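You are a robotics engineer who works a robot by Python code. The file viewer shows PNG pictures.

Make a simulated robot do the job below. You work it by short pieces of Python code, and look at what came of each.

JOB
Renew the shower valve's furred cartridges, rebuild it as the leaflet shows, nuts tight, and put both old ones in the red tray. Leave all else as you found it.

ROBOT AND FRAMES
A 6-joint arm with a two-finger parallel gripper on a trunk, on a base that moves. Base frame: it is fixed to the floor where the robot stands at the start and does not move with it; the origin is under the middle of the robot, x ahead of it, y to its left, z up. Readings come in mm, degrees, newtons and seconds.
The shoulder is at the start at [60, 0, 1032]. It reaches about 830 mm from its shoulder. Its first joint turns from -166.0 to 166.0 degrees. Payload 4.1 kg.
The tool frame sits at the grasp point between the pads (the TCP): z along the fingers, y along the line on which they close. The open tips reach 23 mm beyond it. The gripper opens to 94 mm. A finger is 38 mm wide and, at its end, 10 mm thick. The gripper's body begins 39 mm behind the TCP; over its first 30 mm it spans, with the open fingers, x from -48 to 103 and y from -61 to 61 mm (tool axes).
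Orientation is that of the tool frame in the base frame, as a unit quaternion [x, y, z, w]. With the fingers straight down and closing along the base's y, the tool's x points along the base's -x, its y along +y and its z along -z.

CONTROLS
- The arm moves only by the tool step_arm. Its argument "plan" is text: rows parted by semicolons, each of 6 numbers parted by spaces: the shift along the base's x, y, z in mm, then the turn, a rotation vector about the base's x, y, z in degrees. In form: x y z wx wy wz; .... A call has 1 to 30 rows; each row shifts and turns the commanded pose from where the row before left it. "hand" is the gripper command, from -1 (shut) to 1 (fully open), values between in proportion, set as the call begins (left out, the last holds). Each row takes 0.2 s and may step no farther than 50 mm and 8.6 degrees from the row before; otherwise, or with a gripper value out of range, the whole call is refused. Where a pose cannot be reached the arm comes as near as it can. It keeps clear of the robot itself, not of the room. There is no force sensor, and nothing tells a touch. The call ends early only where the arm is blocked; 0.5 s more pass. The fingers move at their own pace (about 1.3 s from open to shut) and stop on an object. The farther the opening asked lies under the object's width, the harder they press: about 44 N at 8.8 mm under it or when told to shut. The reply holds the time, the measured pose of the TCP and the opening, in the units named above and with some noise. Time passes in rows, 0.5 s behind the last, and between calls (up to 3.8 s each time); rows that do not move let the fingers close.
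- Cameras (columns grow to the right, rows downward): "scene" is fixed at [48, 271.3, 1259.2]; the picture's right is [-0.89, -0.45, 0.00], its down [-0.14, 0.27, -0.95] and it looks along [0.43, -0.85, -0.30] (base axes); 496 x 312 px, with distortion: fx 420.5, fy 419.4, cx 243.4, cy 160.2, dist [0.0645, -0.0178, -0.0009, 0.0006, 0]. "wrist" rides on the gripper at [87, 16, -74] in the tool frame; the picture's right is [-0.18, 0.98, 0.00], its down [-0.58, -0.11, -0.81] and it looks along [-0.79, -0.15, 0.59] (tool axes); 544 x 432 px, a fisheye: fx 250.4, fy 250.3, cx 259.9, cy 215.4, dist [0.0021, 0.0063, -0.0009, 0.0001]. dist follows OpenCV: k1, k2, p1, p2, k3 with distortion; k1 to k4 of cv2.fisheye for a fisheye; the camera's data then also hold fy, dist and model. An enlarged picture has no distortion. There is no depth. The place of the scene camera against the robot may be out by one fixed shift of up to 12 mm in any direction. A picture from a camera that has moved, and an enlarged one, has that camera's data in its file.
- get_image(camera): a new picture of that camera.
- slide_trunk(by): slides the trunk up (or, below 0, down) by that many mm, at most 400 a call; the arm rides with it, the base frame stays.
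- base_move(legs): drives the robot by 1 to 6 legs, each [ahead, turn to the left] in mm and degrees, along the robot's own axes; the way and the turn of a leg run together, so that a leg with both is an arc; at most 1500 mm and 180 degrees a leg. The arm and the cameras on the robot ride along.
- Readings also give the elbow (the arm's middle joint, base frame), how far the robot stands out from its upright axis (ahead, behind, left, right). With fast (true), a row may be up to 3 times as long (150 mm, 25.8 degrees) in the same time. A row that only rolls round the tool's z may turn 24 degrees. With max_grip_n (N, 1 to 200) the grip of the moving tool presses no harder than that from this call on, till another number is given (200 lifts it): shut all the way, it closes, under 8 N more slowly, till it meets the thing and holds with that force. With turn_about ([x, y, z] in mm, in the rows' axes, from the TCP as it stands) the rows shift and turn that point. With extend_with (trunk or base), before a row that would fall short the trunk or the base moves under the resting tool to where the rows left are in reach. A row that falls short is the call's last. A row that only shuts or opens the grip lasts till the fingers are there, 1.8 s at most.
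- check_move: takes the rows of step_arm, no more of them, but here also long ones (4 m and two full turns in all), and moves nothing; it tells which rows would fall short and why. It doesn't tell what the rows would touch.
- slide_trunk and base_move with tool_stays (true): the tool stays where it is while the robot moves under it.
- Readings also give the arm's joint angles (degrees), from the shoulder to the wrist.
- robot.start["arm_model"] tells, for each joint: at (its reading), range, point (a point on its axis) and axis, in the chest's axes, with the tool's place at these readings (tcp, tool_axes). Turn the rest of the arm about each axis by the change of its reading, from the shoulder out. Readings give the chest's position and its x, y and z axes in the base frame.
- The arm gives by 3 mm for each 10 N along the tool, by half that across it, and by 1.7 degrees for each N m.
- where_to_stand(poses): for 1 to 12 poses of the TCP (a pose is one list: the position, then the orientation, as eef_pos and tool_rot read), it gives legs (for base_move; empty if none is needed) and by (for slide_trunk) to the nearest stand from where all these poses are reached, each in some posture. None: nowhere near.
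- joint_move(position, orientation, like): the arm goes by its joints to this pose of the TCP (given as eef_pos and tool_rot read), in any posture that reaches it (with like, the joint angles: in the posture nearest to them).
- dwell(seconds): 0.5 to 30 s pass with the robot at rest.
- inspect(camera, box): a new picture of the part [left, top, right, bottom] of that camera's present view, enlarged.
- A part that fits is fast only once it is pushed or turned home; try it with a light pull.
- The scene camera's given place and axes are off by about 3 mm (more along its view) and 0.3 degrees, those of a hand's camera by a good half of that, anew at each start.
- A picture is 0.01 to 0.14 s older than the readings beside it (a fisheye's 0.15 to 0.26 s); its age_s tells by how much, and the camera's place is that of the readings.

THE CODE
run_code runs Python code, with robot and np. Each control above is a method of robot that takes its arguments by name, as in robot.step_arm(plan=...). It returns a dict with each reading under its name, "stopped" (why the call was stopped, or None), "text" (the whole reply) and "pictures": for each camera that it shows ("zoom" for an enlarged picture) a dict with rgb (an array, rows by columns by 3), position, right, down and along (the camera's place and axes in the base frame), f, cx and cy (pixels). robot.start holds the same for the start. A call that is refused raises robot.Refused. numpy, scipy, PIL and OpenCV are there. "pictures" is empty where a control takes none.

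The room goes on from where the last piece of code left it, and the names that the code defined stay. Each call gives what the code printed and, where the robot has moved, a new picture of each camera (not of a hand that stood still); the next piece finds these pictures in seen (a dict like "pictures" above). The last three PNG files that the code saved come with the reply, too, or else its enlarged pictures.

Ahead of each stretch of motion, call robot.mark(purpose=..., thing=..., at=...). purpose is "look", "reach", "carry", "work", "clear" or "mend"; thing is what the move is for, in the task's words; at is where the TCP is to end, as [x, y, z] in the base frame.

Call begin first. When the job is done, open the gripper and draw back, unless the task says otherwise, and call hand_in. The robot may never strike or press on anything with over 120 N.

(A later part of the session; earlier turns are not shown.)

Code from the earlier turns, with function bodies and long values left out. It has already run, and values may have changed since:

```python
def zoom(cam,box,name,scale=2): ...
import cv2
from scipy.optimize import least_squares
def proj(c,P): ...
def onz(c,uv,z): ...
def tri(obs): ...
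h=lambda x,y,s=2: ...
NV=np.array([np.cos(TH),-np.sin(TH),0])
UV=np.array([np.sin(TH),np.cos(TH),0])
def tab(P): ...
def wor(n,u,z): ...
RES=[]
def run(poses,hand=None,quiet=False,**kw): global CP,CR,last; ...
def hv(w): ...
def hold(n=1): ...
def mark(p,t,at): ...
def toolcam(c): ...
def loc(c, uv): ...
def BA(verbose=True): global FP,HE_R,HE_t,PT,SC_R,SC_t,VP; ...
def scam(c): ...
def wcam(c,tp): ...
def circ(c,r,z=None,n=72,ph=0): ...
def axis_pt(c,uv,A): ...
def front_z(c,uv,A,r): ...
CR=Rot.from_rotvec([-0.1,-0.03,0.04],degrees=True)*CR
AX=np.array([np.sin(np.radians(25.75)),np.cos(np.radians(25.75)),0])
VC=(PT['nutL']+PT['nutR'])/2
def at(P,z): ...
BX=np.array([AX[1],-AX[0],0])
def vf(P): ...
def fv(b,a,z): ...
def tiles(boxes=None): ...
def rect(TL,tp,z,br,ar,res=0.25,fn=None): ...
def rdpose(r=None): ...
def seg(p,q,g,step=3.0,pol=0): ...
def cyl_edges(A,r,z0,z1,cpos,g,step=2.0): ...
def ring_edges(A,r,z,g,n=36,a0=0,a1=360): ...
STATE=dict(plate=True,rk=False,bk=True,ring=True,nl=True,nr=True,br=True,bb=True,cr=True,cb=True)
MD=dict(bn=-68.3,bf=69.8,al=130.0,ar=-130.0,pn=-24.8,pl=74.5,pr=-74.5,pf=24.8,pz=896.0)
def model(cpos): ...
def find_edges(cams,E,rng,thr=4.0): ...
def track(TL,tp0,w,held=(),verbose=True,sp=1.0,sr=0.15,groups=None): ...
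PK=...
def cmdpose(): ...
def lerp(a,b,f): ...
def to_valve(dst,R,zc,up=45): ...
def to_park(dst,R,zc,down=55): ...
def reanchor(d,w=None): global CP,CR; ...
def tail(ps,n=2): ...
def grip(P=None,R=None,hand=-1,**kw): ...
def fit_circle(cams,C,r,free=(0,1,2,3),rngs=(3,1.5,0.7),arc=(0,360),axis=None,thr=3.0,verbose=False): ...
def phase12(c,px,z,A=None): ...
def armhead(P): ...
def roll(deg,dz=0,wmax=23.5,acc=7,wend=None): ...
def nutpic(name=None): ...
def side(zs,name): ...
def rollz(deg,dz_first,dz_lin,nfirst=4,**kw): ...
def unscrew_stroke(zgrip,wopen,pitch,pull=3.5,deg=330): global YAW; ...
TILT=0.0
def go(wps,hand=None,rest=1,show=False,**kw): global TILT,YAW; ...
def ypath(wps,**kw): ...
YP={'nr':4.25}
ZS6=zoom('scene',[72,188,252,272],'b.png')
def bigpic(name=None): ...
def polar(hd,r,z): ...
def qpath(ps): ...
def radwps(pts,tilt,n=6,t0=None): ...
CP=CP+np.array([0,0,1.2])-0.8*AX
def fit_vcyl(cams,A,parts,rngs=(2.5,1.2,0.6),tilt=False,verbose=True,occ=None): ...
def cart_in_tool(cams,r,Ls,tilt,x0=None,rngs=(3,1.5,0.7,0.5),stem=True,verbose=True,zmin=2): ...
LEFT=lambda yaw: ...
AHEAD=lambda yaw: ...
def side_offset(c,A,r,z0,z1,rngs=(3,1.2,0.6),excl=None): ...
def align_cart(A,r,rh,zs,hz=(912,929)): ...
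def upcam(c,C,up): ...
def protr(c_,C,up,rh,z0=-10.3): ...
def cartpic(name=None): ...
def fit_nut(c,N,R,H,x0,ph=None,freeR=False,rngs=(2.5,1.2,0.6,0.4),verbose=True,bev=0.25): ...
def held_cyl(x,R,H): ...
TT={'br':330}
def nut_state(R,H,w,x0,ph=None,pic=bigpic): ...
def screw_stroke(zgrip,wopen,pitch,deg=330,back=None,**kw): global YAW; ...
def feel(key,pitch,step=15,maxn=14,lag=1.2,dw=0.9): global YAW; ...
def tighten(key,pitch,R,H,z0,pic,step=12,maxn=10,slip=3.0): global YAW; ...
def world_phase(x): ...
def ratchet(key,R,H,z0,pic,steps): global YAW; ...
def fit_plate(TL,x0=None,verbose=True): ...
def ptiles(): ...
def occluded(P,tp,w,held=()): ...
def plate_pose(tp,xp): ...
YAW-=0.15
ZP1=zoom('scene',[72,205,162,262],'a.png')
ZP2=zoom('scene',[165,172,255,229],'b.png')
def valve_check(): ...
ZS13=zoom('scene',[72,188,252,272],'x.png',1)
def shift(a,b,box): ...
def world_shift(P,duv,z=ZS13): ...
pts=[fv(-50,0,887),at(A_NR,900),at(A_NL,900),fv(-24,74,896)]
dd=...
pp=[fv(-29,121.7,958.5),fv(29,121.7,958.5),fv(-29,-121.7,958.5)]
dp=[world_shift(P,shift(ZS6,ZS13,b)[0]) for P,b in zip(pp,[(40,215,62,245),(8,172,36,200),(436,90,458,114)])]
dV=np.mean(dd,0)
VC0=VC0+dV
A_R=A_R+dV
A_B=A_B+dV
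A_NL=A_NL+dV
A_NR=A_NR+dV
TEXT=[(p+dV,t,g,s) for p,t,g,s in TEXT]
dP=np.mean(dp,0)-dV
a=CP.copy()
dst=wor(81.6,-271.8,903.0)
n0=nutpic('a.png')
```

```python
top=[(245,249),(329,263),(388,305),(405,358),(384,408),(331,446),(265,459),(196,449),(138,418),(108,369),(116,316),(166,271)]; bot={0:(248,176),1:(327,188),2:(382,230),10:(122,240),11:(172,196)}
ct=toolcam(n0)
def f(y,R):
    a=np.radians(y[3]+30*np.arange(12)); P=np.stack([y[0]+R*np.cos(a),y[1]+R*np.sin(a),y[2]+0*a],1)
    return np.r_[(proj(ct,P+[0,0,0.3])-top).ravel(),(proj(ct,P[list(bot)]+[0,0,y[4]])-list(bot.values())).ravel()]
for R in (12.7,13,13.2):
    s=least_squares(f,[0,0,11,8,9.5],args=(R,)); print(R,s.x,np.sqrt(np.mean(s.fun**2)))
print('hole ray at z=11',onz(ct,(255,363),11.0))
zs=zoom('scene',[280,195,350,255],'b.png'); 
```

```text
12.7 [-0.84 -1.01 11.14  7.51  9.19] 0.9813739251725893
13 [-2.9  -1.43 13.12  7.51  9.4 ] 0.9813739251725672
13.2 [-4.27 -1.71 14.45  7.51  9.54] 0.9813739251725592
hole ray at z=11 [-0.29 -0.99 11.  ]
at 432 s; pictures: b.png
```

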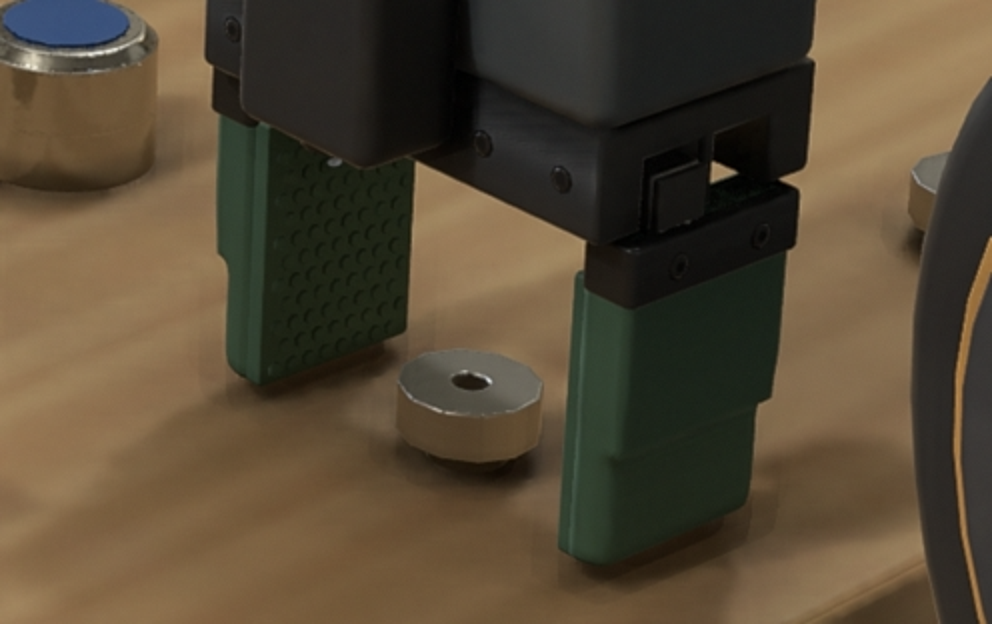

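```python
def tool_from_tips(zs,w,obs):
    c=scam(zs); p0,R=rdpose()
    def f(d): return np.r_[np.concatenate([proj(c,p0+d+R@(FP[k]*[1,s,1]+[0,s*w/2,0]))-h(*p) for k,s,p in obs])/0.7,d/1.5]
    s=least_squares(f,np.zeros(3)); print('tips: shift',s.x,'res',s.fun[:-3].round(1)); return p0+s.x,R
tps=tool_from_tips(zs,71.9,[('tipF',-1,(262,385)),('tipN',-1,(406,333)),('tipF',1,(560,549))])
P,e=tri([(scam(zs),h(471,380)),(wcam(n0,tps),(255,363))]); print('nut in tool',tps[1].T@(P-tps[0]),e,'world z',P[2])
```

```text
tips: shift [-1.07  0.65  0.47] res [ 0.6  1.5  1.6 -0.6 -2.1 -0.9]
nut in tool [-1.37 -1.3  11.93] [0.1, 0.1] world z 893.8376454218097
at 432 s; pictures: none, as the robot has not moved
```

```python
run([(CP+1.3*AHEAD(YAW)-1.1*LEFT(YAW)+[0,0,-0.6],CR)],quiet=True); grip()
def hole(c,z,x0=(0,0)):
    x=fit_circle([toolcam(c)],[x0[0],x0[1],z],3.3,free=(0,1,3),rngs=(1.5,0.8,0.4)); print('  hole',x); return x
n1=nutpic(); xh=hole(n1,11.3)
a=CP.copy(); dst=at(A_NL+1.8*AX-0.5*BX,971.5+3.5+25.3); mark('carry','left thumb nut',at(A_NL,987))
go([(a+[0,0,50],None),(at(lerp(a,dst,0.36),1022),104),(at(dst,1022),172),(dst,175.5)],blend=14,vend=(6,4),rest=3,show=True)
n2=nutpic(); xh=hole(n2,11.3,xh[:2])
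HT=[(np.array([0,0,11.3]),np.array([0,0,1.]),13,0,14)]
TL=tiles(); tp=track(TL,rdpose(),24,held=HT,verbose=2,sp=1.5); print('nut',vf(tp[0]+tp[1]@xh[:3]),'stud',vf(A_NL))
z=zoom('wrist',[200,85,320,215],'a.png'); z2=zoom('scene',[62,195,132,260],'b.png')
```

```text
t 433.7 cmd tab [  82.7 -270.5  902.4] err(n,u,z) [-1.3 -2.2  1.3] rot err [ 0.06 -0.1  -0.34] grip 22.9 q [  26    7    0  138    0   35 -114] chest z 1031.9 
  hole [-0.38 -0.11 11.3   3.69]
[[-71, -258, 909], [-71, -258, 929], [-69, -250, 957], [-64, -223, 971], [-59, -195, 986], [-53, -168, 1000], [-48, -141, 1015], [-43, -113, 1022], [-37, -84, 1022], [-32, -56, 1022], [-26, -27, 1022], [-21, 1, 1022], [-15, 30, 1022], [-10, 58, 1022], [-5, 85, 1022], [-1, 103, 1021], [-1, 107, 1009], [-1, 107, 1004], [-1, 107, 1000]]
t 438.2 cmd tab [ 164.8   92.2 1000.3] err(n,u,z) [-0.7 -1.3  1.4] rot err [-0.11  0.12 -0.43] grip 22.9 q [ -34   15    0  106    0   59 -165] chest z 1031.9 
  hole [-0.26 -0.43 11.3   4.03]
  track: valve frame [  -0.24  104.29 1001.99] +- [0.2 0.2 0.3] | minus cmd (b,a,z) [ 0.26 -2.45  1.69] rot [-0.05  0.13 -0.58] | minus reading [ 0.93 -1.16  0.29]
   {'bL': (40, -0.08, 0.04), 'bR': (22, -0.01, 0.05), 'pF': (73, 0.0, 0.04), 'pL': (8, 0.14, 0.01), 'pN': (50, 0.02, 0.05), 'pR': (15, -0.0, 0.02), 'postRR': (2, -0.01, 0.01)}
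nut [ -0.65 104.58 990.69] stud [ -0.   104.94 972.58]
at 438 s; pictures: scene, wrist, a.png, b.png
```

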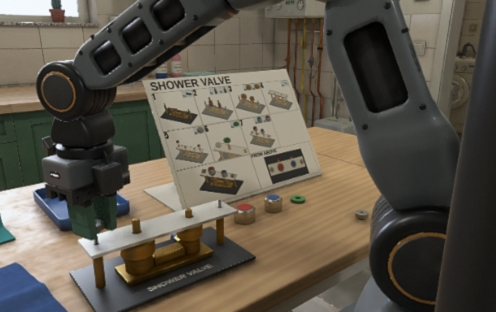

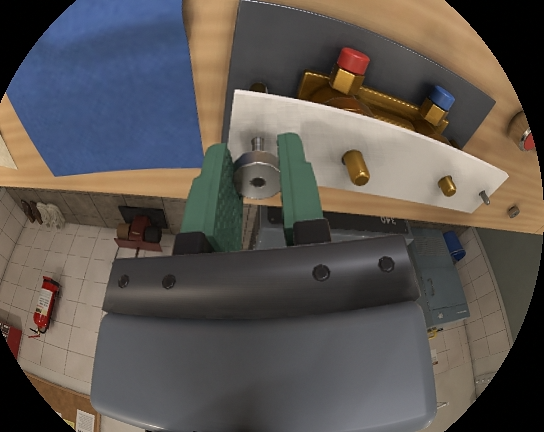

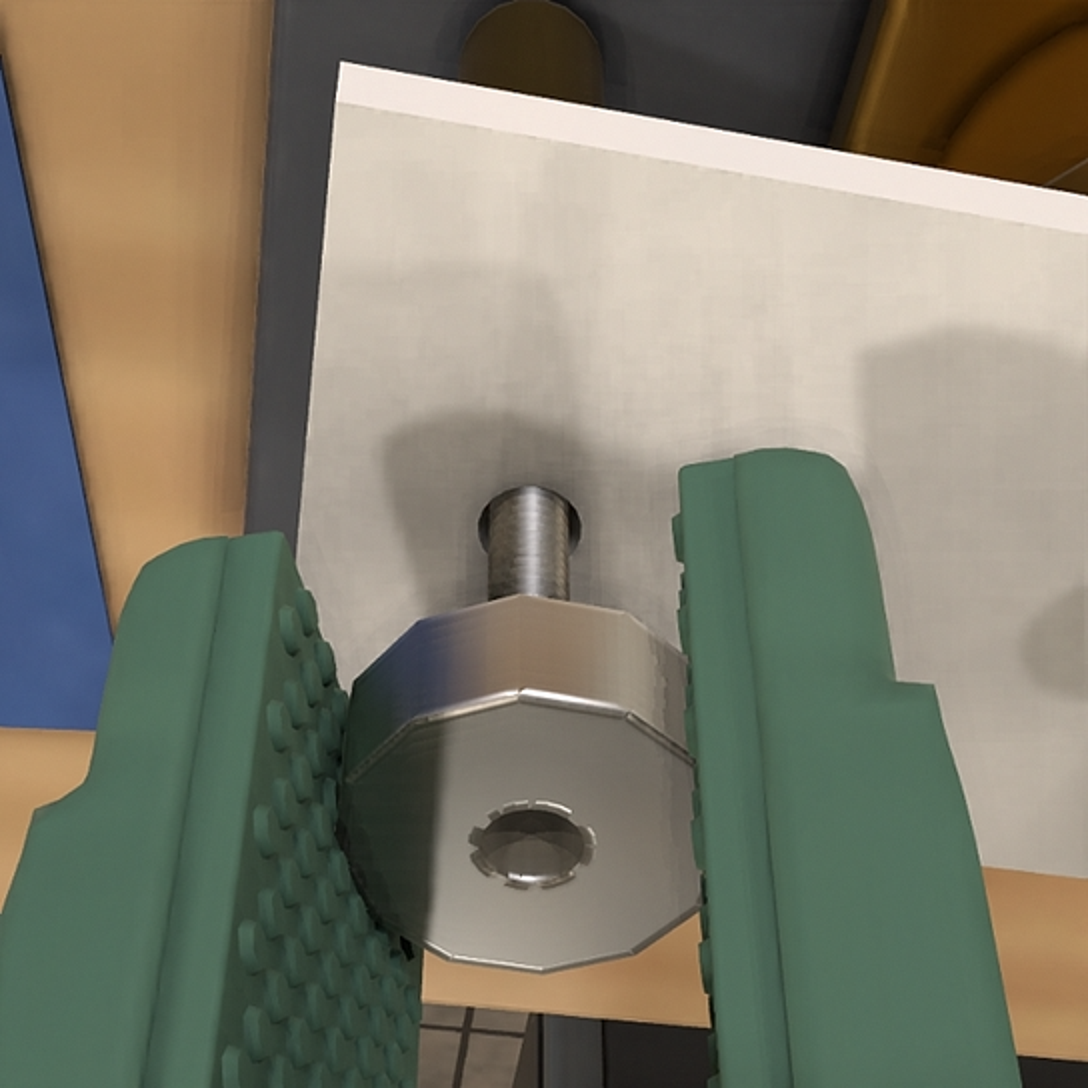

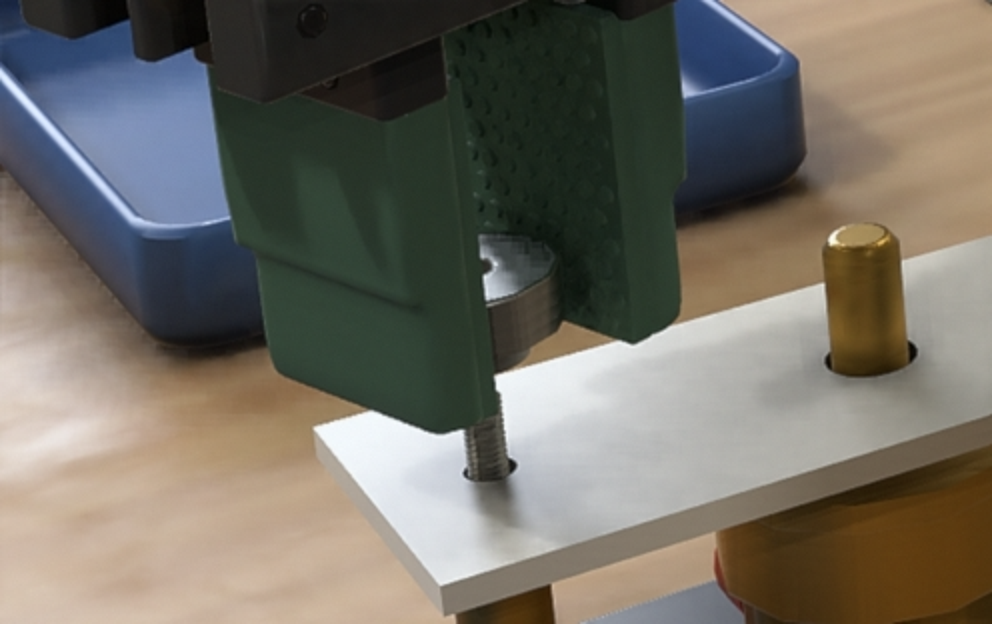

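```python
c=scam(z2); print('nut right side',axis_pt(c,h(558,300),A_NL),'collar',axis_pt(c,h(529,352),A_NL),'stud',side_offset(c,A_NL,3,959.5,964)[1:])
cw=wcam(z,tp); print('wrist: stud',side_offset(cw,A_NL,3,960,967)[1:],'hole',axis_pt(cw,h(532,844),A_NL))
a=CP+0.6*BX+0.3*AX
run([(a+[0,0,-z_],CR) for z_ in (0.7,2,3.5,5,6.5,8,9.5,9.5)])
print('entered' if RES[-1]['e'][2]<3.2 else 'maybe caught')
n3=nutpic('a.png')
```

```text
nut right side (-12.32488348658013, 984.1116489643963) collar (-7.504064075882891, 976.4163061919992) stud (np.float64(-0.0440073977197633), np.float64(1.7352961855252484), np.float64(-0.18825471403695623), (7, 7), 0.06)
wrist: stud (np.float64(-0.22068574772393332), np.float64(2.2314263874234745), np.float64(-0.19785081621229667), (10, 10), 0.05) hole (0.3246585028485744, 991.0220051570742)
t 440.1 cmd tab [165.4  92.5 990.8] err(n,u,z) [-0.5 -1.2  0.9] rot err [-0.11  0.12 -0.43] grip 22.9 q [ -34   16    0  107    0   57 -165] chest z 1031.9 
entered
at 440 s; pictures: scene, wrist, a.png
```

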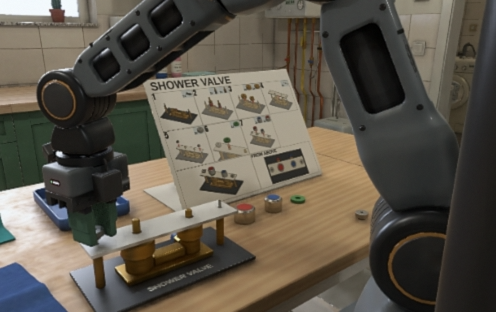

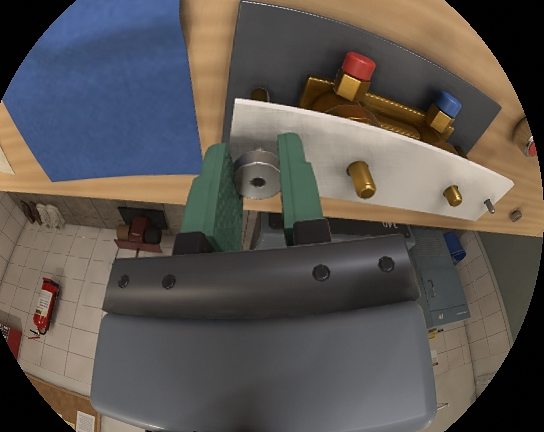

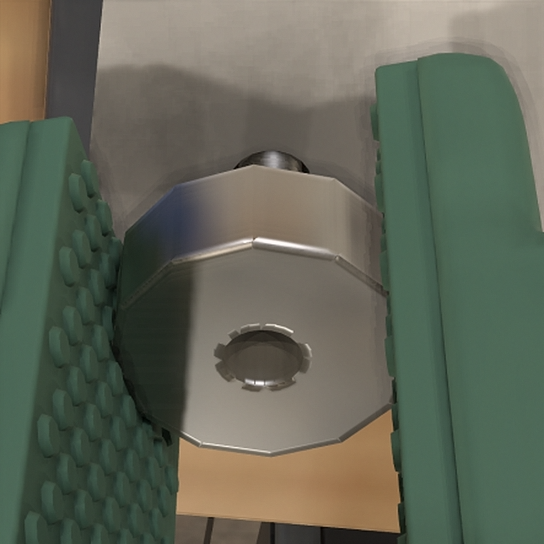

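```python
import inspect as _i
print(CP, YAW, TILT, tab(CP))
print({k:last[k] for k in last if k not in ('pictures','text')})
print(TT, PK, YP)
```

```text
[ 481.23 -112.12  990.8 ] 175.5 0 [165.39  92.46 990.8 ]
{'stopped': None, 't': 440.1, 'eef_pos': [480.3, -113.0, 991.7], 'tool_rot': [0.999, -0.043, -0.001, 0.001], 'grip_width': 22.9, 'joint angles': [-33.7, 16.0, 0.0, 107.0, -0.1, 57.1, -165.3], 'elbow': [181.5, -165.0, 1322.9], "joints allow a turn about the tool's z of": [330.0, 0.0], 'trunk travel left (down, up)': [-462.0, 128.0], 'robot x, y, heading': [11.7, -161.0, -24.1], 'stands out': [526.0, 260.0, 289.0, 268.0], 'chest position': [7.8, -160.5, 1031.9], 'chest axes': [[0.9135, -0.4069, 0.0], [0.4069, 0.9135, -0.0001], [0.0001, 0.0001, 1.0]]}
{'br': 1118, 'bb': 1151} {'rk': array([ 404.37, -425.29,    0.  ]), 'bk': array([ 371.96, -498.43,    0.  ]), 'ring': array([ 341.57, -567.  ,    0.  ]), 'nl': array([ 257.21, -412.62,    0.  ]), 'nr': array([ 194.65, -542.32,    0.  ]), 'br': array([ 345.24, -395.81,    0.  ]), 'bb': array([ 310.4 , -474.44,    0.  ]), 'plate': array([ 225.93, -477.47,    0.  ])} {'nr': 4.25, 'nl': 64.25, 'plate': 64.75, 'bb': -25.75, 'br': -25.75}
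at 440 s; pictures: none, as the robot has not moved
```

```python
a=bigpic(); b=zoom('scene',[62,195,132,260],'s.png',scale=2)
side([a],'a.png')
print(vf(np.array(last['eef_pos'])), vf(A_NL) if np.size(A_NL)==3 else A_NL)
```

```text
[ -0.36 105.84 991.7 ] [ -0.   104.94 972.58]
at 440 s; pictures: s.png, a.png
```

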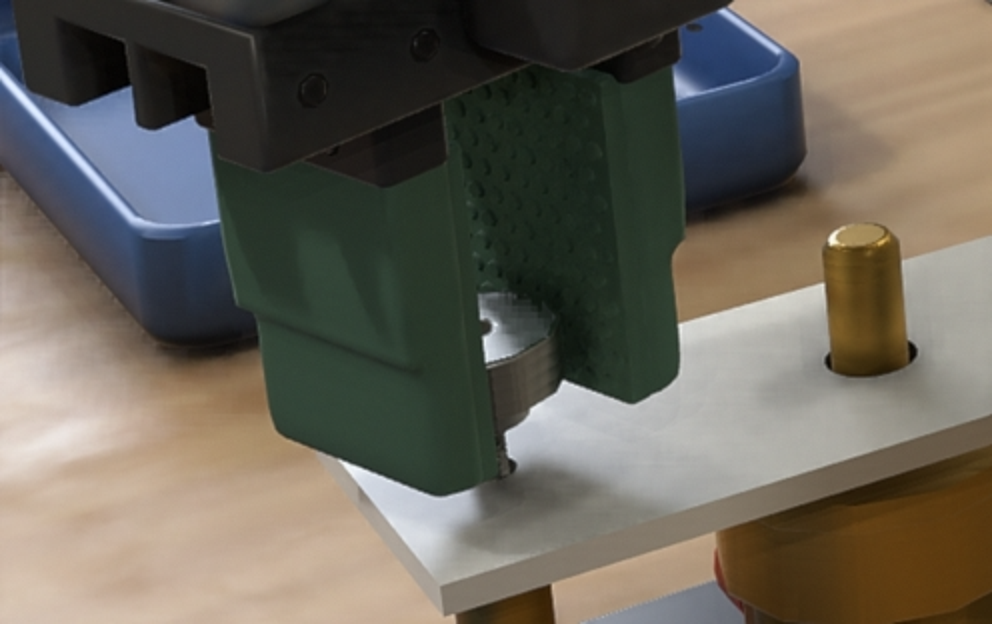

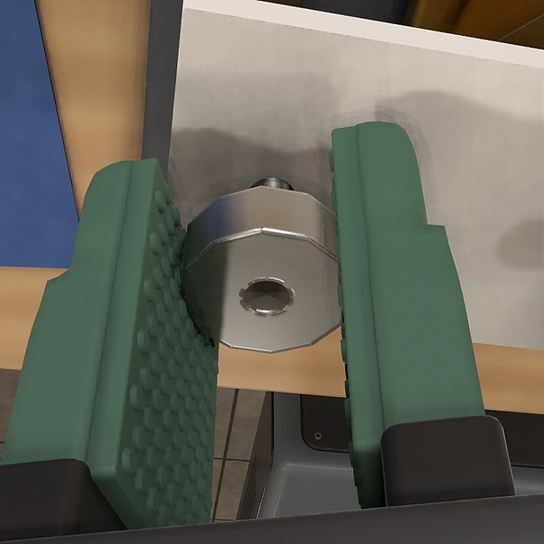

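```python
mark('work','left thumb nut',at(CP,983.1))
run([(at(CP,z),CR) for z in (988.8,986.8,985.2,984.2,984.2)])
```

```text
t 441.2 cmd tab [165.4  92.5 984.2] err(n,u,z) [-1.2 -1.5  2.2] rot err [-0.11  0.23 -0.43] grip 22.9 q [ -34   16    0  108    0   56 -165] chest z 1032.0
at 441 s; pictures: scene, wrist
```

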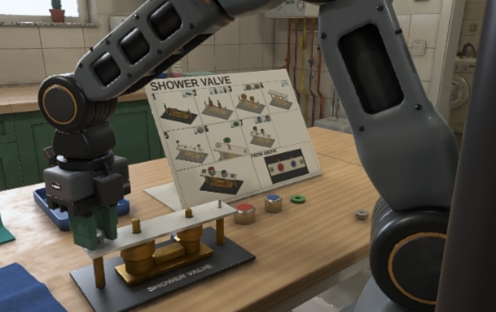

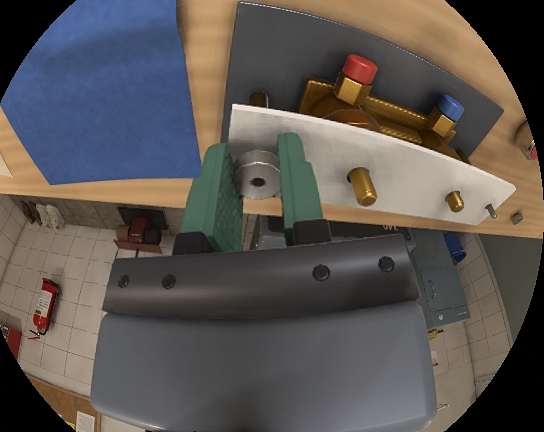

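```python
a0=bigpic()
run(tail(roll(-330,-0.9,acc=5),1)); YAW-=330; TT['nl']=330
a=bigpic(); side([a0,a],'a.png'); b=zoom('scene',[62,195,132,260],'s.png',scale=2)
print(last['eef_pos'])
x=fit_nut(toolcam(nutpic()),12,12.8,9.3,np.array([0,0,11.3]))
```

```text
t 445.4 cmd tab [165.4  92.5 983.3] err(n,u,z) [-0.8 -2.   2.3] rot err [-0.08  0.34 -0.32] grip 22.9 q [-34  17   0 107   0  56 165] chest z 1031.9 
[479.7, -113.6, 985.6]
  nut [ 0.88 -0.14 10.13] phase 7.5 R 12.80 inliers 44 / 55 {'bot': -0.0, 'side': -0.19, 'top': 0.01}
at 445 s; pictures: scene, wrist, a.png, s.png
```

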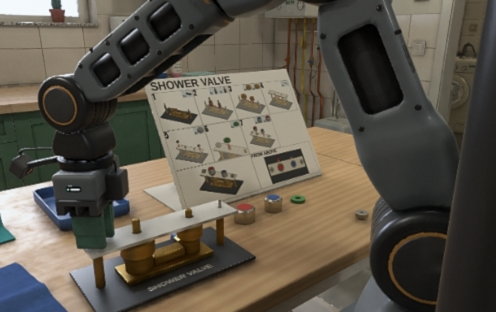

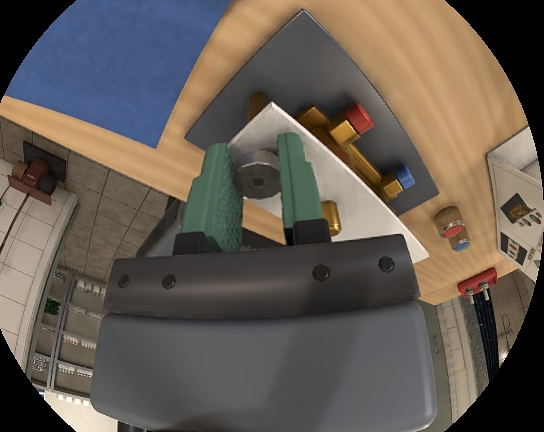

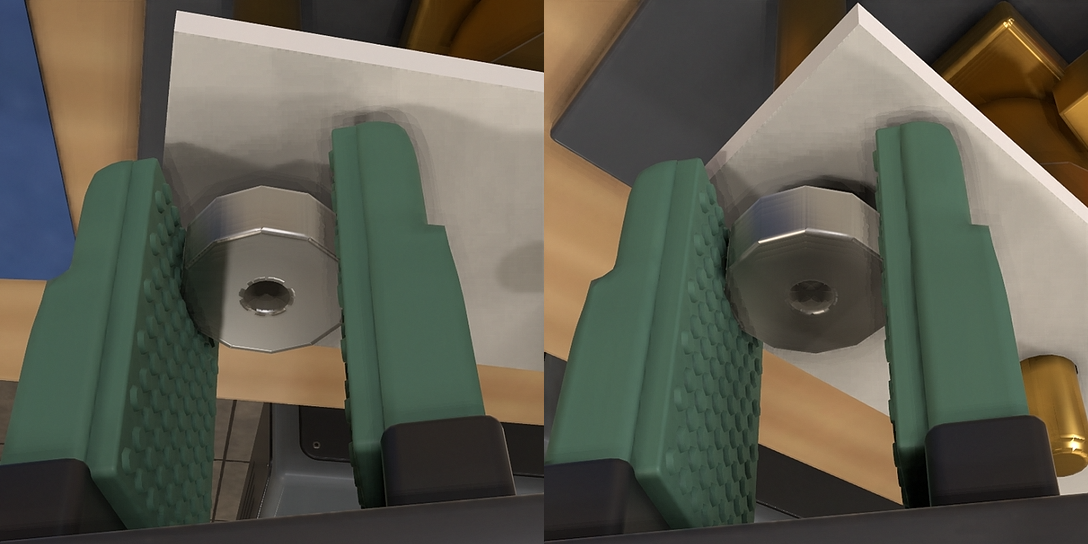

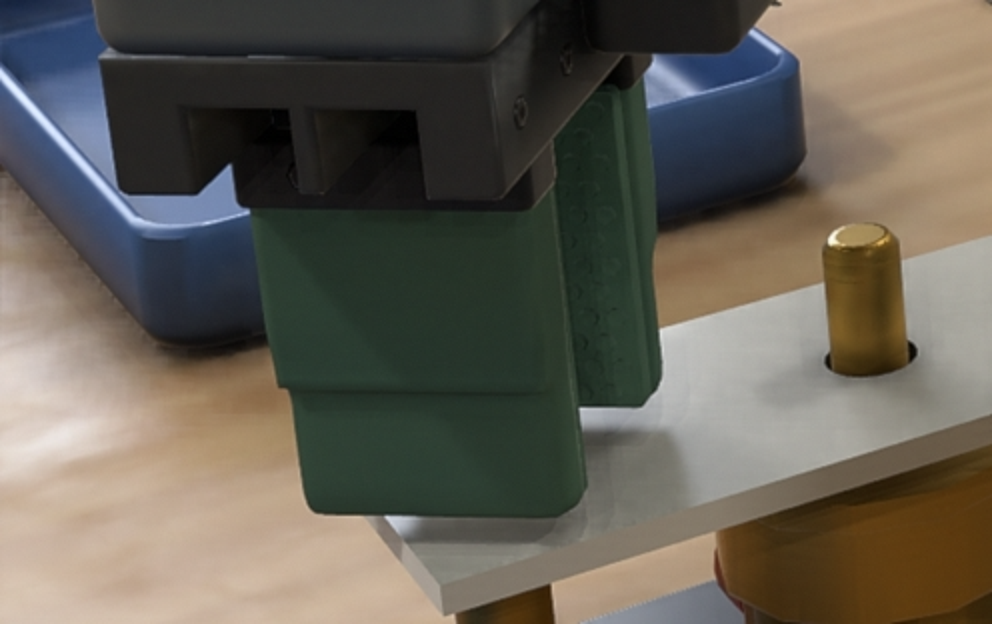

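```python
screw_stroke(984.3,36,1.0); TT['nl']+=330
a0=bigpic(); x=fit_nut(toolcam(nutpic()),12,12.8,9.3,np.array([0,0,11.3])); print(last['eef_pos'])
assert 22<last['grip_width']<25.5
screw_stroke(983.4,36,1.0); TT['nl']+=330
a=bigpic(); x=fit_nut(toolcam(nutpic()),12,12.8,9.3,np.array([0,0,11.3])); print(last['eef_pos'])
side([a0,a],'a.png'); b=zoom('scene',[62,195,132,260],'s.png',scale=2)
```

```text
t 454.5 cmd tab [165.4  92.5 983.4] err(n,u,z) [-0.2 -2.6 -0.5] rot err [-0.11 -0.03 -0.43] grip 24.2 q [-34  17   0 108   0  56 165] chest z 1032.0 
  nut [ 0.7  -0.11  8.86] phase 7.6 R 12.80 inliers 48 / 55 {'bot': 0.0, 'side': 0.07, 'top': -0.01}
[480.0, -114.4, 982.9]
t 463.8 cmd tab [165.4  92.5 982.5] err(n,u,z) [ 0.2 -1.   1.9] rot err [ 0.11  0.03 -0.32] grip 24.6 q [-34  17   0 108   0  56 164] chest z 1031.9 
  nut [ 0.06 -0.11  9.68] phase 7.5 R 12.80 inliers 47 / 55 {'bot': -0.0, 'side': 0.06, 'top': -0.01}
[481.0, -113.1, 984.4]
at 464 s; pictures: scene, wrist, a.png, s.png
```

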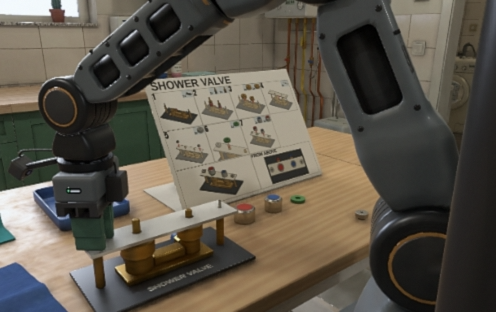

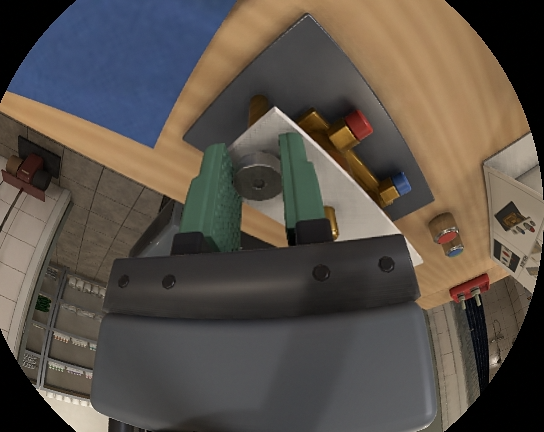

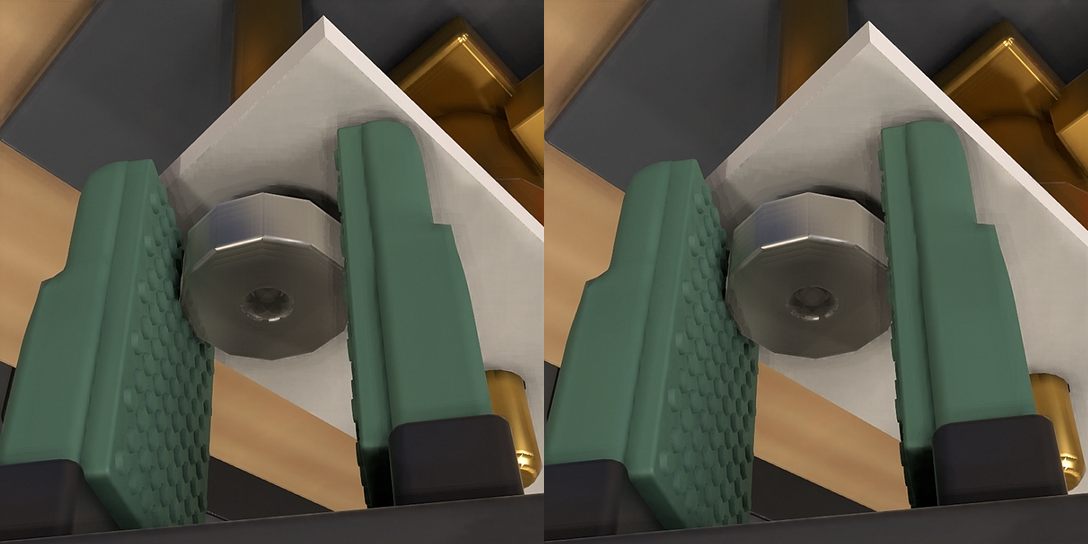

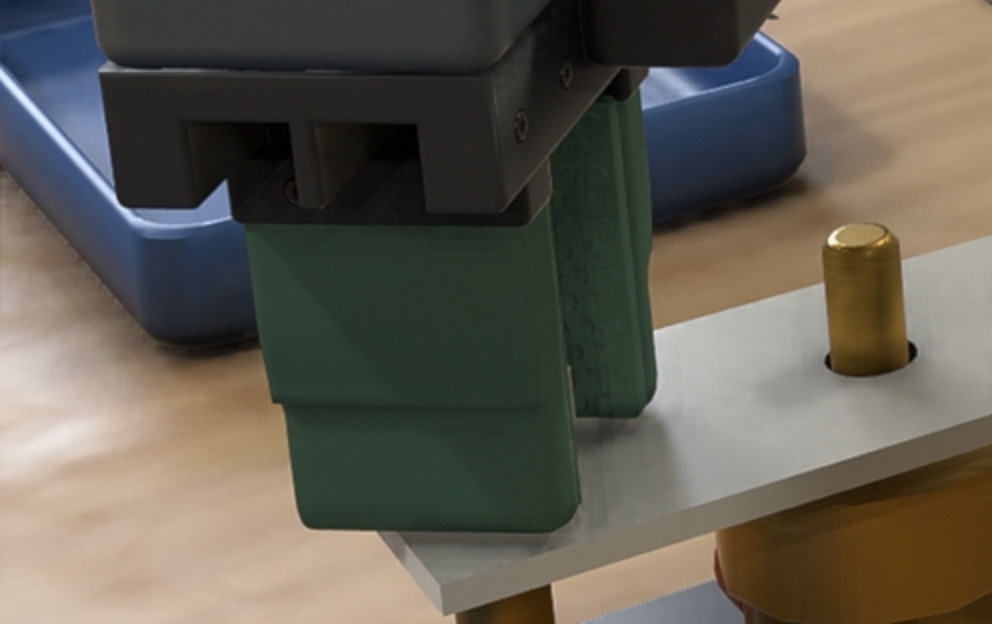

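```python
screw_stroke(982.8,36,1.0,deg=90,back=330); TT['nl']+=90
x=fit_nut(toolcam(nutpic()),12,12.8,9.3,np.array([0,0,10.])); print(last['eef_pos'],'nut angle',world_phase(x),TT)
side([bigpic()],'a.png')
```

```text
t 471.1 cmd tab [165.4  92.5 982.5] err(n,u,z) [ 0.1 -1.3  1.5] rot err [-0.07  0.25 -0.44] grip 23.0 q [-34  17   0 108   0  56 -76] chest z 1031.9 
  nut [-1.24 -0.95 11.05] phase 7.0 R 12.80 inliers 23 / 55 {'bot': 0.02, 'side': -0.06, 'top': 0.01}
[480.8, -113.4, 984.0] nut angle 18.030363972269754 {'br': 1118, 'bb': 1151, 'nl': 1080}
at 471 s; pictures: scene, wrist, a.png
```

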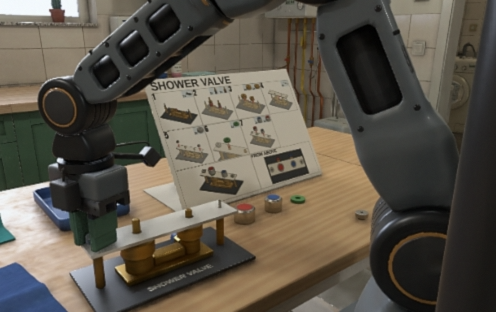

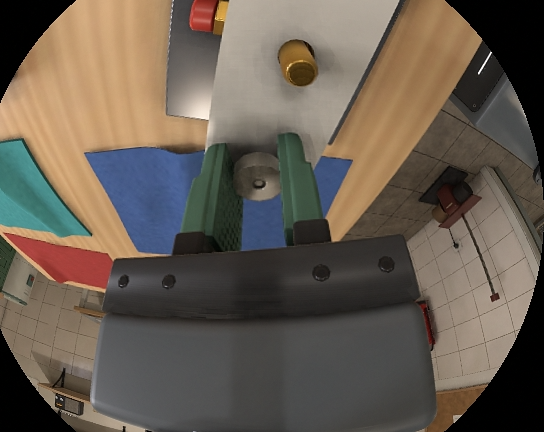

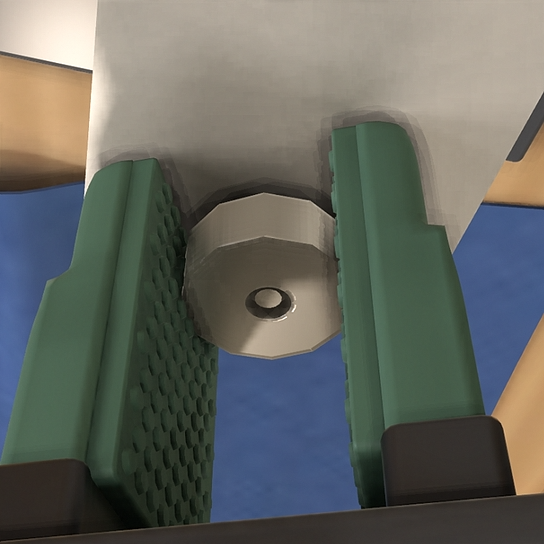

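```python
def tstep(key,stp,z0=10.3):
    global YAW
    run(tail(roll(-stp,0,acc=8),1),quiet=True); YAW-=stp; TT[key]+=stp
    x=fit_nut(toolcam(nutpic()),12,12.8,9.3,np.array([0,0,z0]),verbose=False)
    print(TT[key],'rot err %.2f'%RES[-1]['w'][2],'phase in hand %.1f'%(x[3]%30),'nut angle %.1f'%world_phase(x),'grip',last['grip_width'],'x',x[:3].round(1),'z',last['eef_pos'][2])
    return x
ims=[]
p0=7.2
for stp in (15,15,12):
    x=tstep('nl',stp); ims.append(nutpic())
    if abs((x[3]-p0+15)%30-15)>3: break
side(ims,'a.png')
```

```text
1095 rot err 0.12 phase in hand 7.2 nut angle 3.5 grip 23.0 x [-1.5 -0.5 11.5] z 984.0
1110 rot err 0.45 phase in hand 6.1 nut angle 19.8 grip 22.9 x [-1.2 -0.5 11.5] z 983.9
1122 rot err 1.06 phase in hand 4.9 nut angle 9.6 grip 23.0 x [-0.8 -0.5 11.4] z 983.9
at 474 s; pictures: scene, wrist, a.png
```

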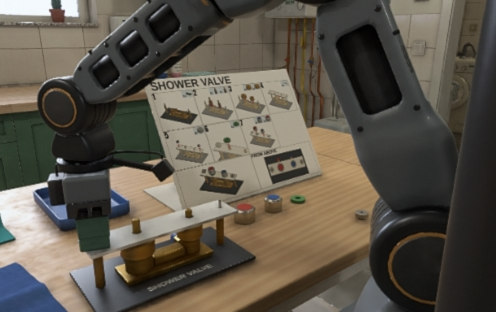

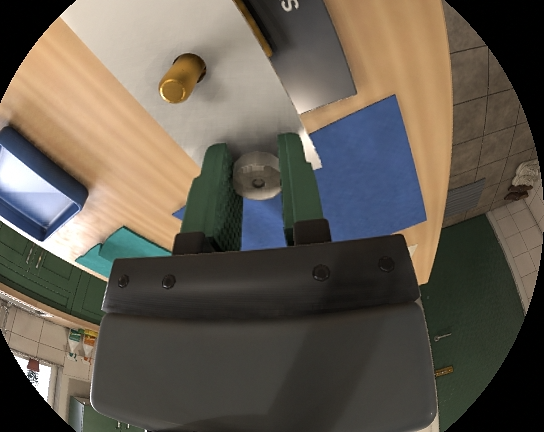

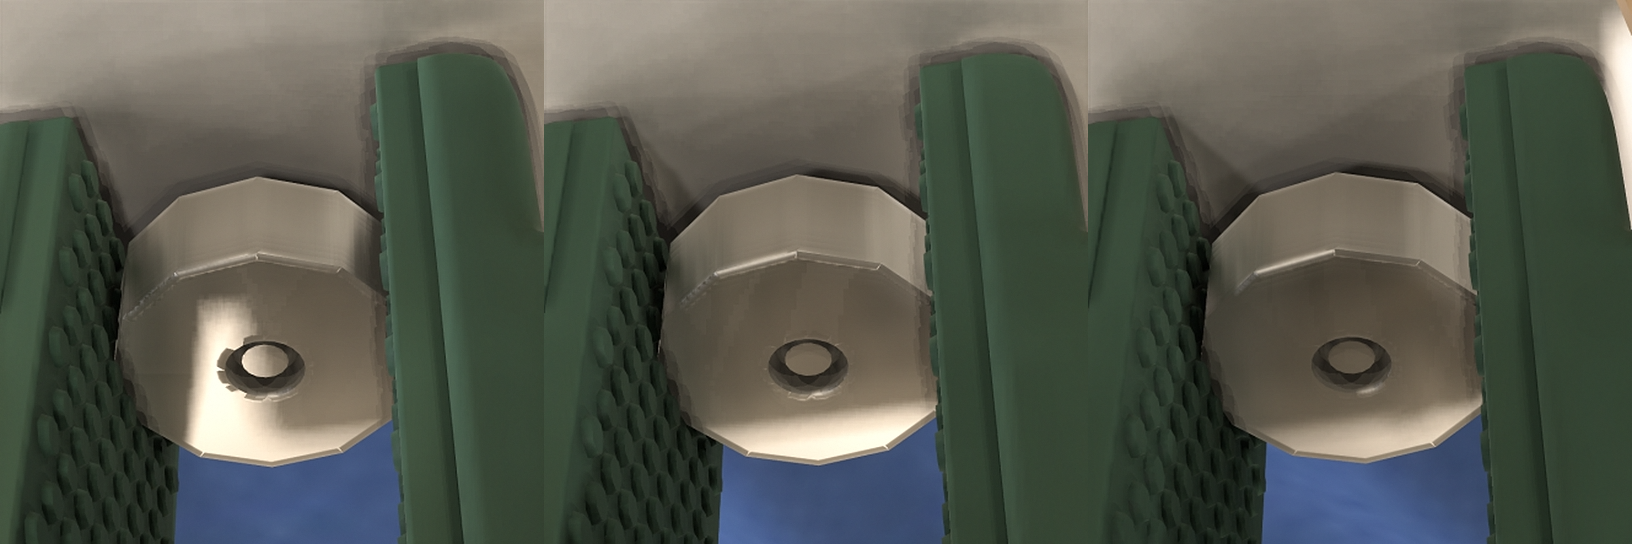

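```python
x=tstep('nl',10); side([nutpic()],'a.png')
```

```text
1132 rot err 0.58 phase in hand 24.7 nut angle 9.3 grip 24.2 x [-1.5 -0.7 10.9] z 983.5
at 475 s; pictures: scene, wrist, a.png
```

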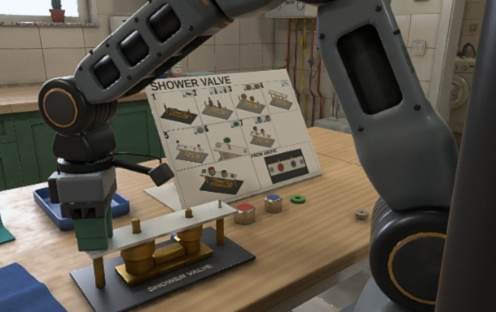

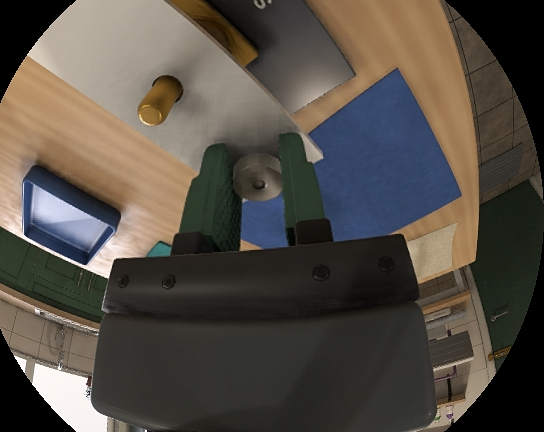

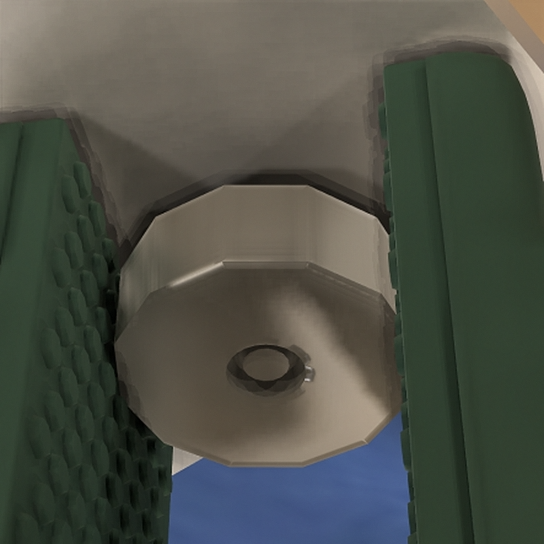

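```python
STATE['nl']=True
print(YAW)
mark('clear','left thumb nut',CP)
run(hold(),hand=hv(40),quiet=True)
Pn=PK['nr'].copy()
mark('reach','right thumb nut',at(Pn,902.7))
go([(at(CP,1022),None),(at(lerp(CP,Pn,0.55),1022),None),(at(Pn,965),64.25),(at(Pn,912),64.25)],rest=3,show=True)
a=bigpic(); side([a,nutpic()],'a.png')
```

```text
33.5
[[0, 107, 989], [0, 107, 1008], [-3, 85, 1022], [-9, 44, 1022], [-14, 3, 1022], [-20, -37, 1022], [-26, -78, 1022], [-31, -119, 1022], [-37, -160, 1022], [-43, -200, 1016], [-48, -239, 1006], [-54, -279, 996], [-59, -319, 986], [-65, -358, 977], [-70, -397, 966], [-71, -405, 938], [-71, -405, 919], [-71, -405, 912]]
t 479.9 cmd tab [  77.7 -417.   912. ] err(n,u,z) [ 0.2 -1.   0.4] rot err [ 0.04  0.16 -0.49] grip 40.4 q [  46   18    0  120    0   42 -134] chest z 1031.9
at 480 s; pictures: scene, wrist, a.png
```

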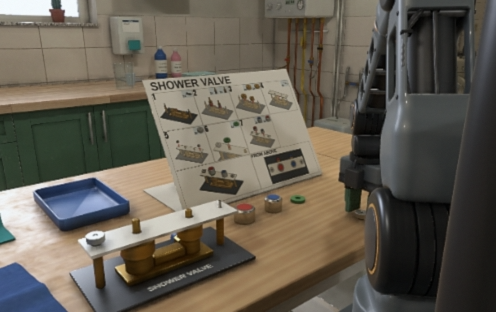

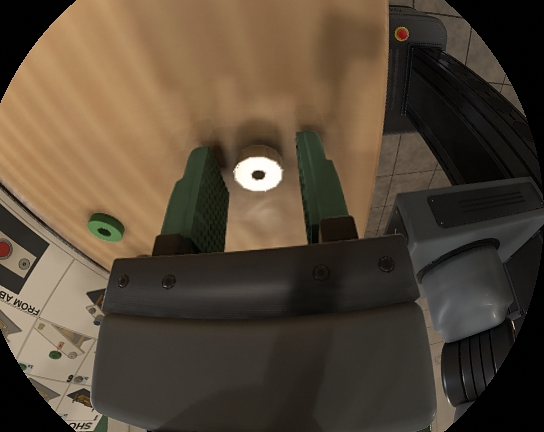

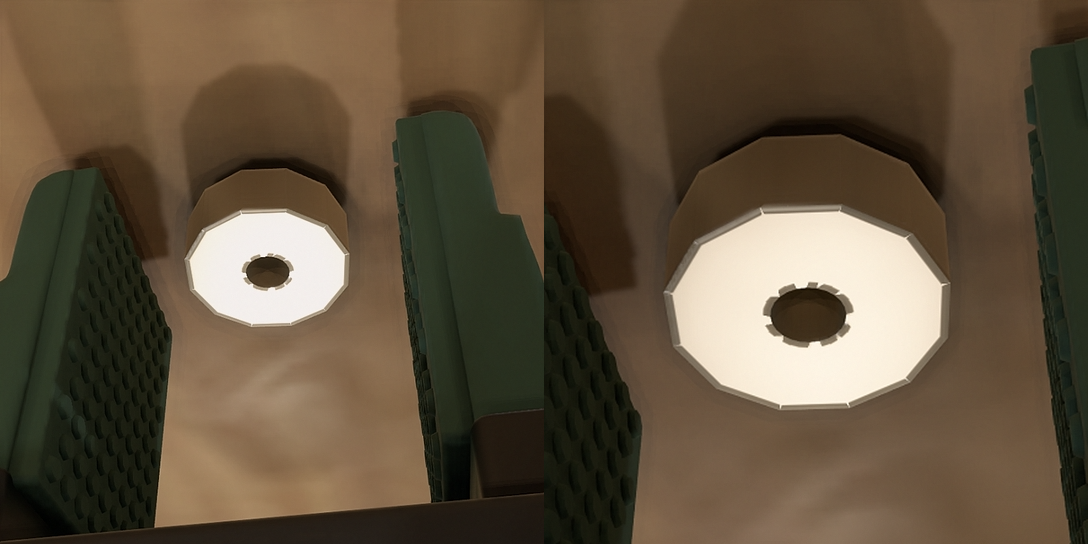

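```python
c=nutpic(); zt=last['eef_pos'][2]-(880.4+14)
print('z_tool of top',zt)
xh=hole(c,zt)
x=fit_nut(toolcam(c),12,12.8,9.3,np.array([xh[0],xh[1],zt]))
x=fit_nut(toolcam(c),12,12.8,9.3,x[:3],freeR=True)
print(RES[-1]['e'],YAW)
```

```text
z_tool of top 18.0
  hole [-1.72 -0.54 18.    3.31]
  nut [-3.81 -1.11 20.42] phase 23.1 R 12.80 inliers 40 / 55 {'bot': 0.02, 'side': -0.19, 'top': -0.0}
  nut [ 3.86  0.55 12.15] phase 23.0 R 11.39 inliers 50 / 55 {'bot': 0.02, 'side': -0.01, 'top': 0.0}
[-0.25 -0.98  0.4 ] 64.25
at 480 s; pictures: 996_zoom.png
```

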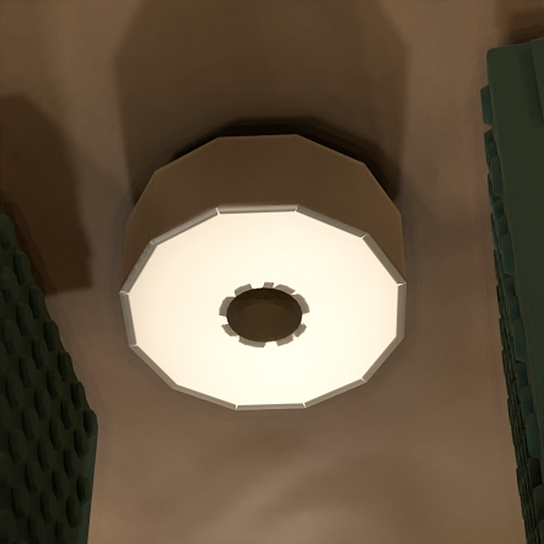

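```python
for r in RES:
    if np.linalg.norm(r['cp'][:2]-Pn[:2])<8 or np.linalg.norm(r['cp'][:2]-PK['nl'][:2])<8 or np.linalg.norm(r['cp'][:2]-A_NR[:2])<8:
        R=r['cr'].as_matrix(); yw=np.degrees(np.arctan2(-R[1,0],-R[0,0]))
        print(r['t'],tab(r['cp']).round(1),'yaw %.1f'%yw,'g',r['g'],'e',np.round([r['e']@NV,r['e']@UV,r['e'][2]],1),r['q'][6])
```

```text
43.4 [ 159.4 -119.4  983. ] yaw -160.9 g 43.5 e [ 0.7  1.  -0.1] 141.6
44.4 [ 159.4 -119.4  983. ] yaw -160.9 g 24.9 e [0.2 0.1 1. ] 141.6
45.9 [ 159.4 -119.4  983.2] yaw -115.9 g 24.9 e [0.2 0.1 0.9] 96.5
49.7 [ 159.4 -119.4  984.7] yaw 146.1 g 24.9 e [ 0.   0.5 -0.5] -165.6
50.4 [ 159.4 -119.4  987.7] yaw 146.1 g 24.9 e [ 0.   0.5 -3.5] -165.6
55.7 [ 159.4 -119.4  983.3] yaw 176.1 g 35.5 e [ 1.8  0.6 -0. ] 164.2
60.5 [ 159.4 -119.4  987.7] yaw 146.1 g 23.1 e [ 1.4  0.8 -1.7] -165.8
61.1 [ 159.4 -119.4  990.7] yaw 146.1 g 23.1 e [ 1.6  0.3 -4.3] -165.4
65.7 [ 159.4 -119.4  984.1] yaw 176.1 g 36.1 e [-0.   0.7  0.2] 164.6
70.6 [ 159.4 -119.4  991. ] yaw 146.1 g 22.7 e [ 1.1  0.3 -4. ] -165.4
75.4 [ 159.4 -119.4  985. ] yaw 176.1 g 35.9 e [ 0.4  0.4 -0. ] 164.5
80.0 [ 159.4 -119.4  991.9] yaw 146.1 g 24.5 e [1.  0.3 2.3] -165.7
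85.0 [  77.7 -417.   902.7] yaw 4.3 g 24.5 e [-0.1  0.8  2.1] -73.9
86.0 [  77.7 -417.   902.7] yaw 4.3 g 42.4 e [-0.1  0.9 -0.4] -73.8
128.0 [  82.3 -273.   903.9] yaw 64.3 g 23.1 e [-1.1  0.2  0.2] -113.5
128.8 [  82.3 -273.   903.9] yaw 64.3 g 42.1 e [-1.1  0.3  0.2] -113.5
431.8 [  81.6 -271.8  903. ] yaw 64.3 g 71.9 e [-0.3 -2.6  2.3] -114.1
432.4 [  82.7 -270.5  902.4] yaw 64.3 g 71.9 e [-1.8 -1.9  1.7] -113.5
433.7 [  82.7 -270.5  902.4] yaw 64.3 g 22.9 e [-1.3 -2.2  1.3] -113.6
479.9 [  77.7 -417.   912. ] yaw 64.3 g 40.4 e [ 0.2 -1.   0.4] -133.8
at 480 s; pictures: none, as the robot has not moved
```

```python
P1=at(CP+2.2*AHEAD(YAW)-0.4*LEFT(YAW),902.9)
P0=CP.copy()
run([(lerp(P0,P1,f) if False else P0+(P1-P0)*f,CR) for f in (0.4,0.75,0.93,1,1)])
c=nutpic(); xh=hole(c,last['eef_pos'][2]-893.6); x=fit_nut(toolcam(c),12,12.8,9.3,np.array([xh[0],xh[1],xh[2]]))
side([bigpic(),c],'a.png')
```

```text
t 481.0 cmd tab [  78.1 -414.8  902.9] err(n,u,z) [-0.1 -1.1 -0.8] rot err [ 0.04  0.16 -0.49] grip 40.3 q [  46   19    0  121    0   40 -133] chest z 1032.0 
  hole [0.5  0.21 8.5  3.62]
  nut [-2.18 -0.85 11.43] phase 22.9 R 12.80 inliers 40 / 55 {'bot': 0.03, 'side': -0.17, 'top': 0.01}
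at 481 s; pictures: scene, wrist, a.png
```

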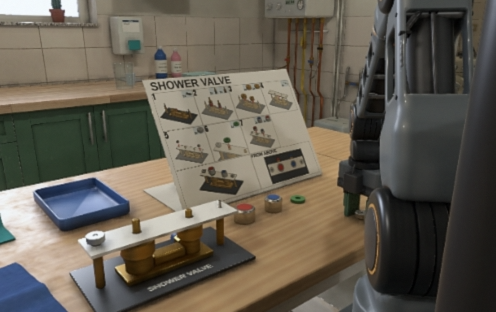

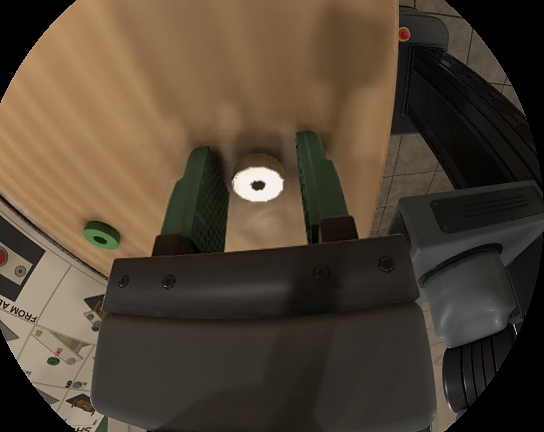

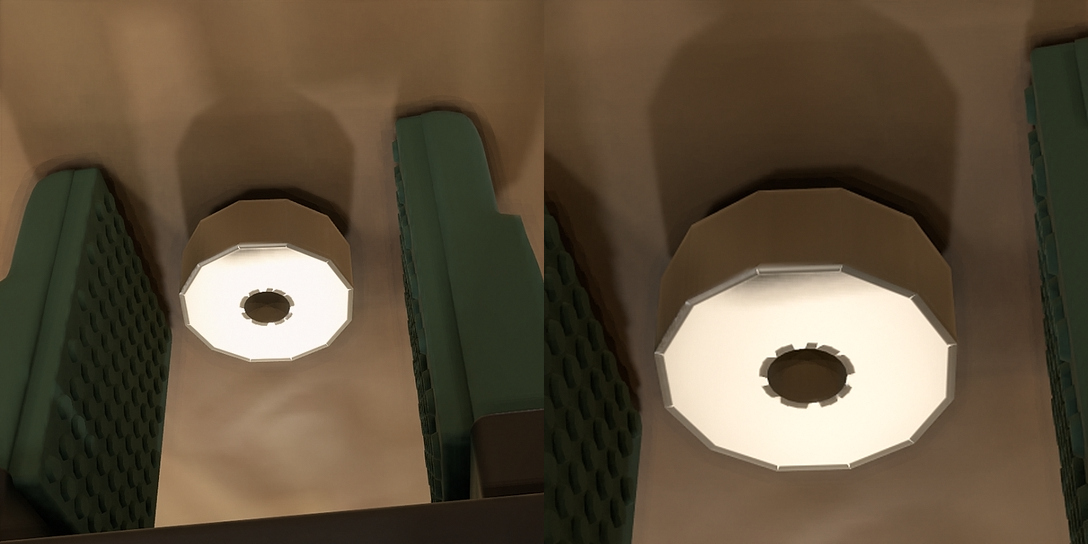

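```python
run(hold(),hand=-1)
c=nutpic(); xh=hole(c,10.0); x=fit_nut(toolcam(c),12,12.8,9.3,np.array([xh[0],xh[1],xh[2]]))
side([bigpic(),c],'a.png')
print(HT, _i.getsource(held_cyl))
print(A_NR, vf(A_NR), vf(at(wor(165.4,92.5,0),0)))
```

```text
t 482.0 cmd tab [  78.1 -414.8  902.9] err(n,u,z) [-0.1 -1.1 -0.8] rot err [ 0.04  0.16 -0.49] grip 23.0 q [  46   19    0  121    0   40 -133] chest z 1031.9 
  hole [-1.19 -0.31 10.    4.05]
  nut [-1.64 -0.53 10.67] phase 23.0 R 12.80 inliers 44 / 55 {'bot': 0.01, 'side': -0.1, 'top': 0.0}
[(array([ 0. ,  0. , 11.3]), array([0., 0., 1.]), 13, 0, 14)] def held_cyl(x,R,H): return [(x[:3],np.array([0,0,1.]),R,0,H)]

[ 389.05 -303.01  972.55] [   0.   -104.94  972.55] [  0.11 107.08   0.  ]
at 482 s; pictures: scene, wrist, a.png
```

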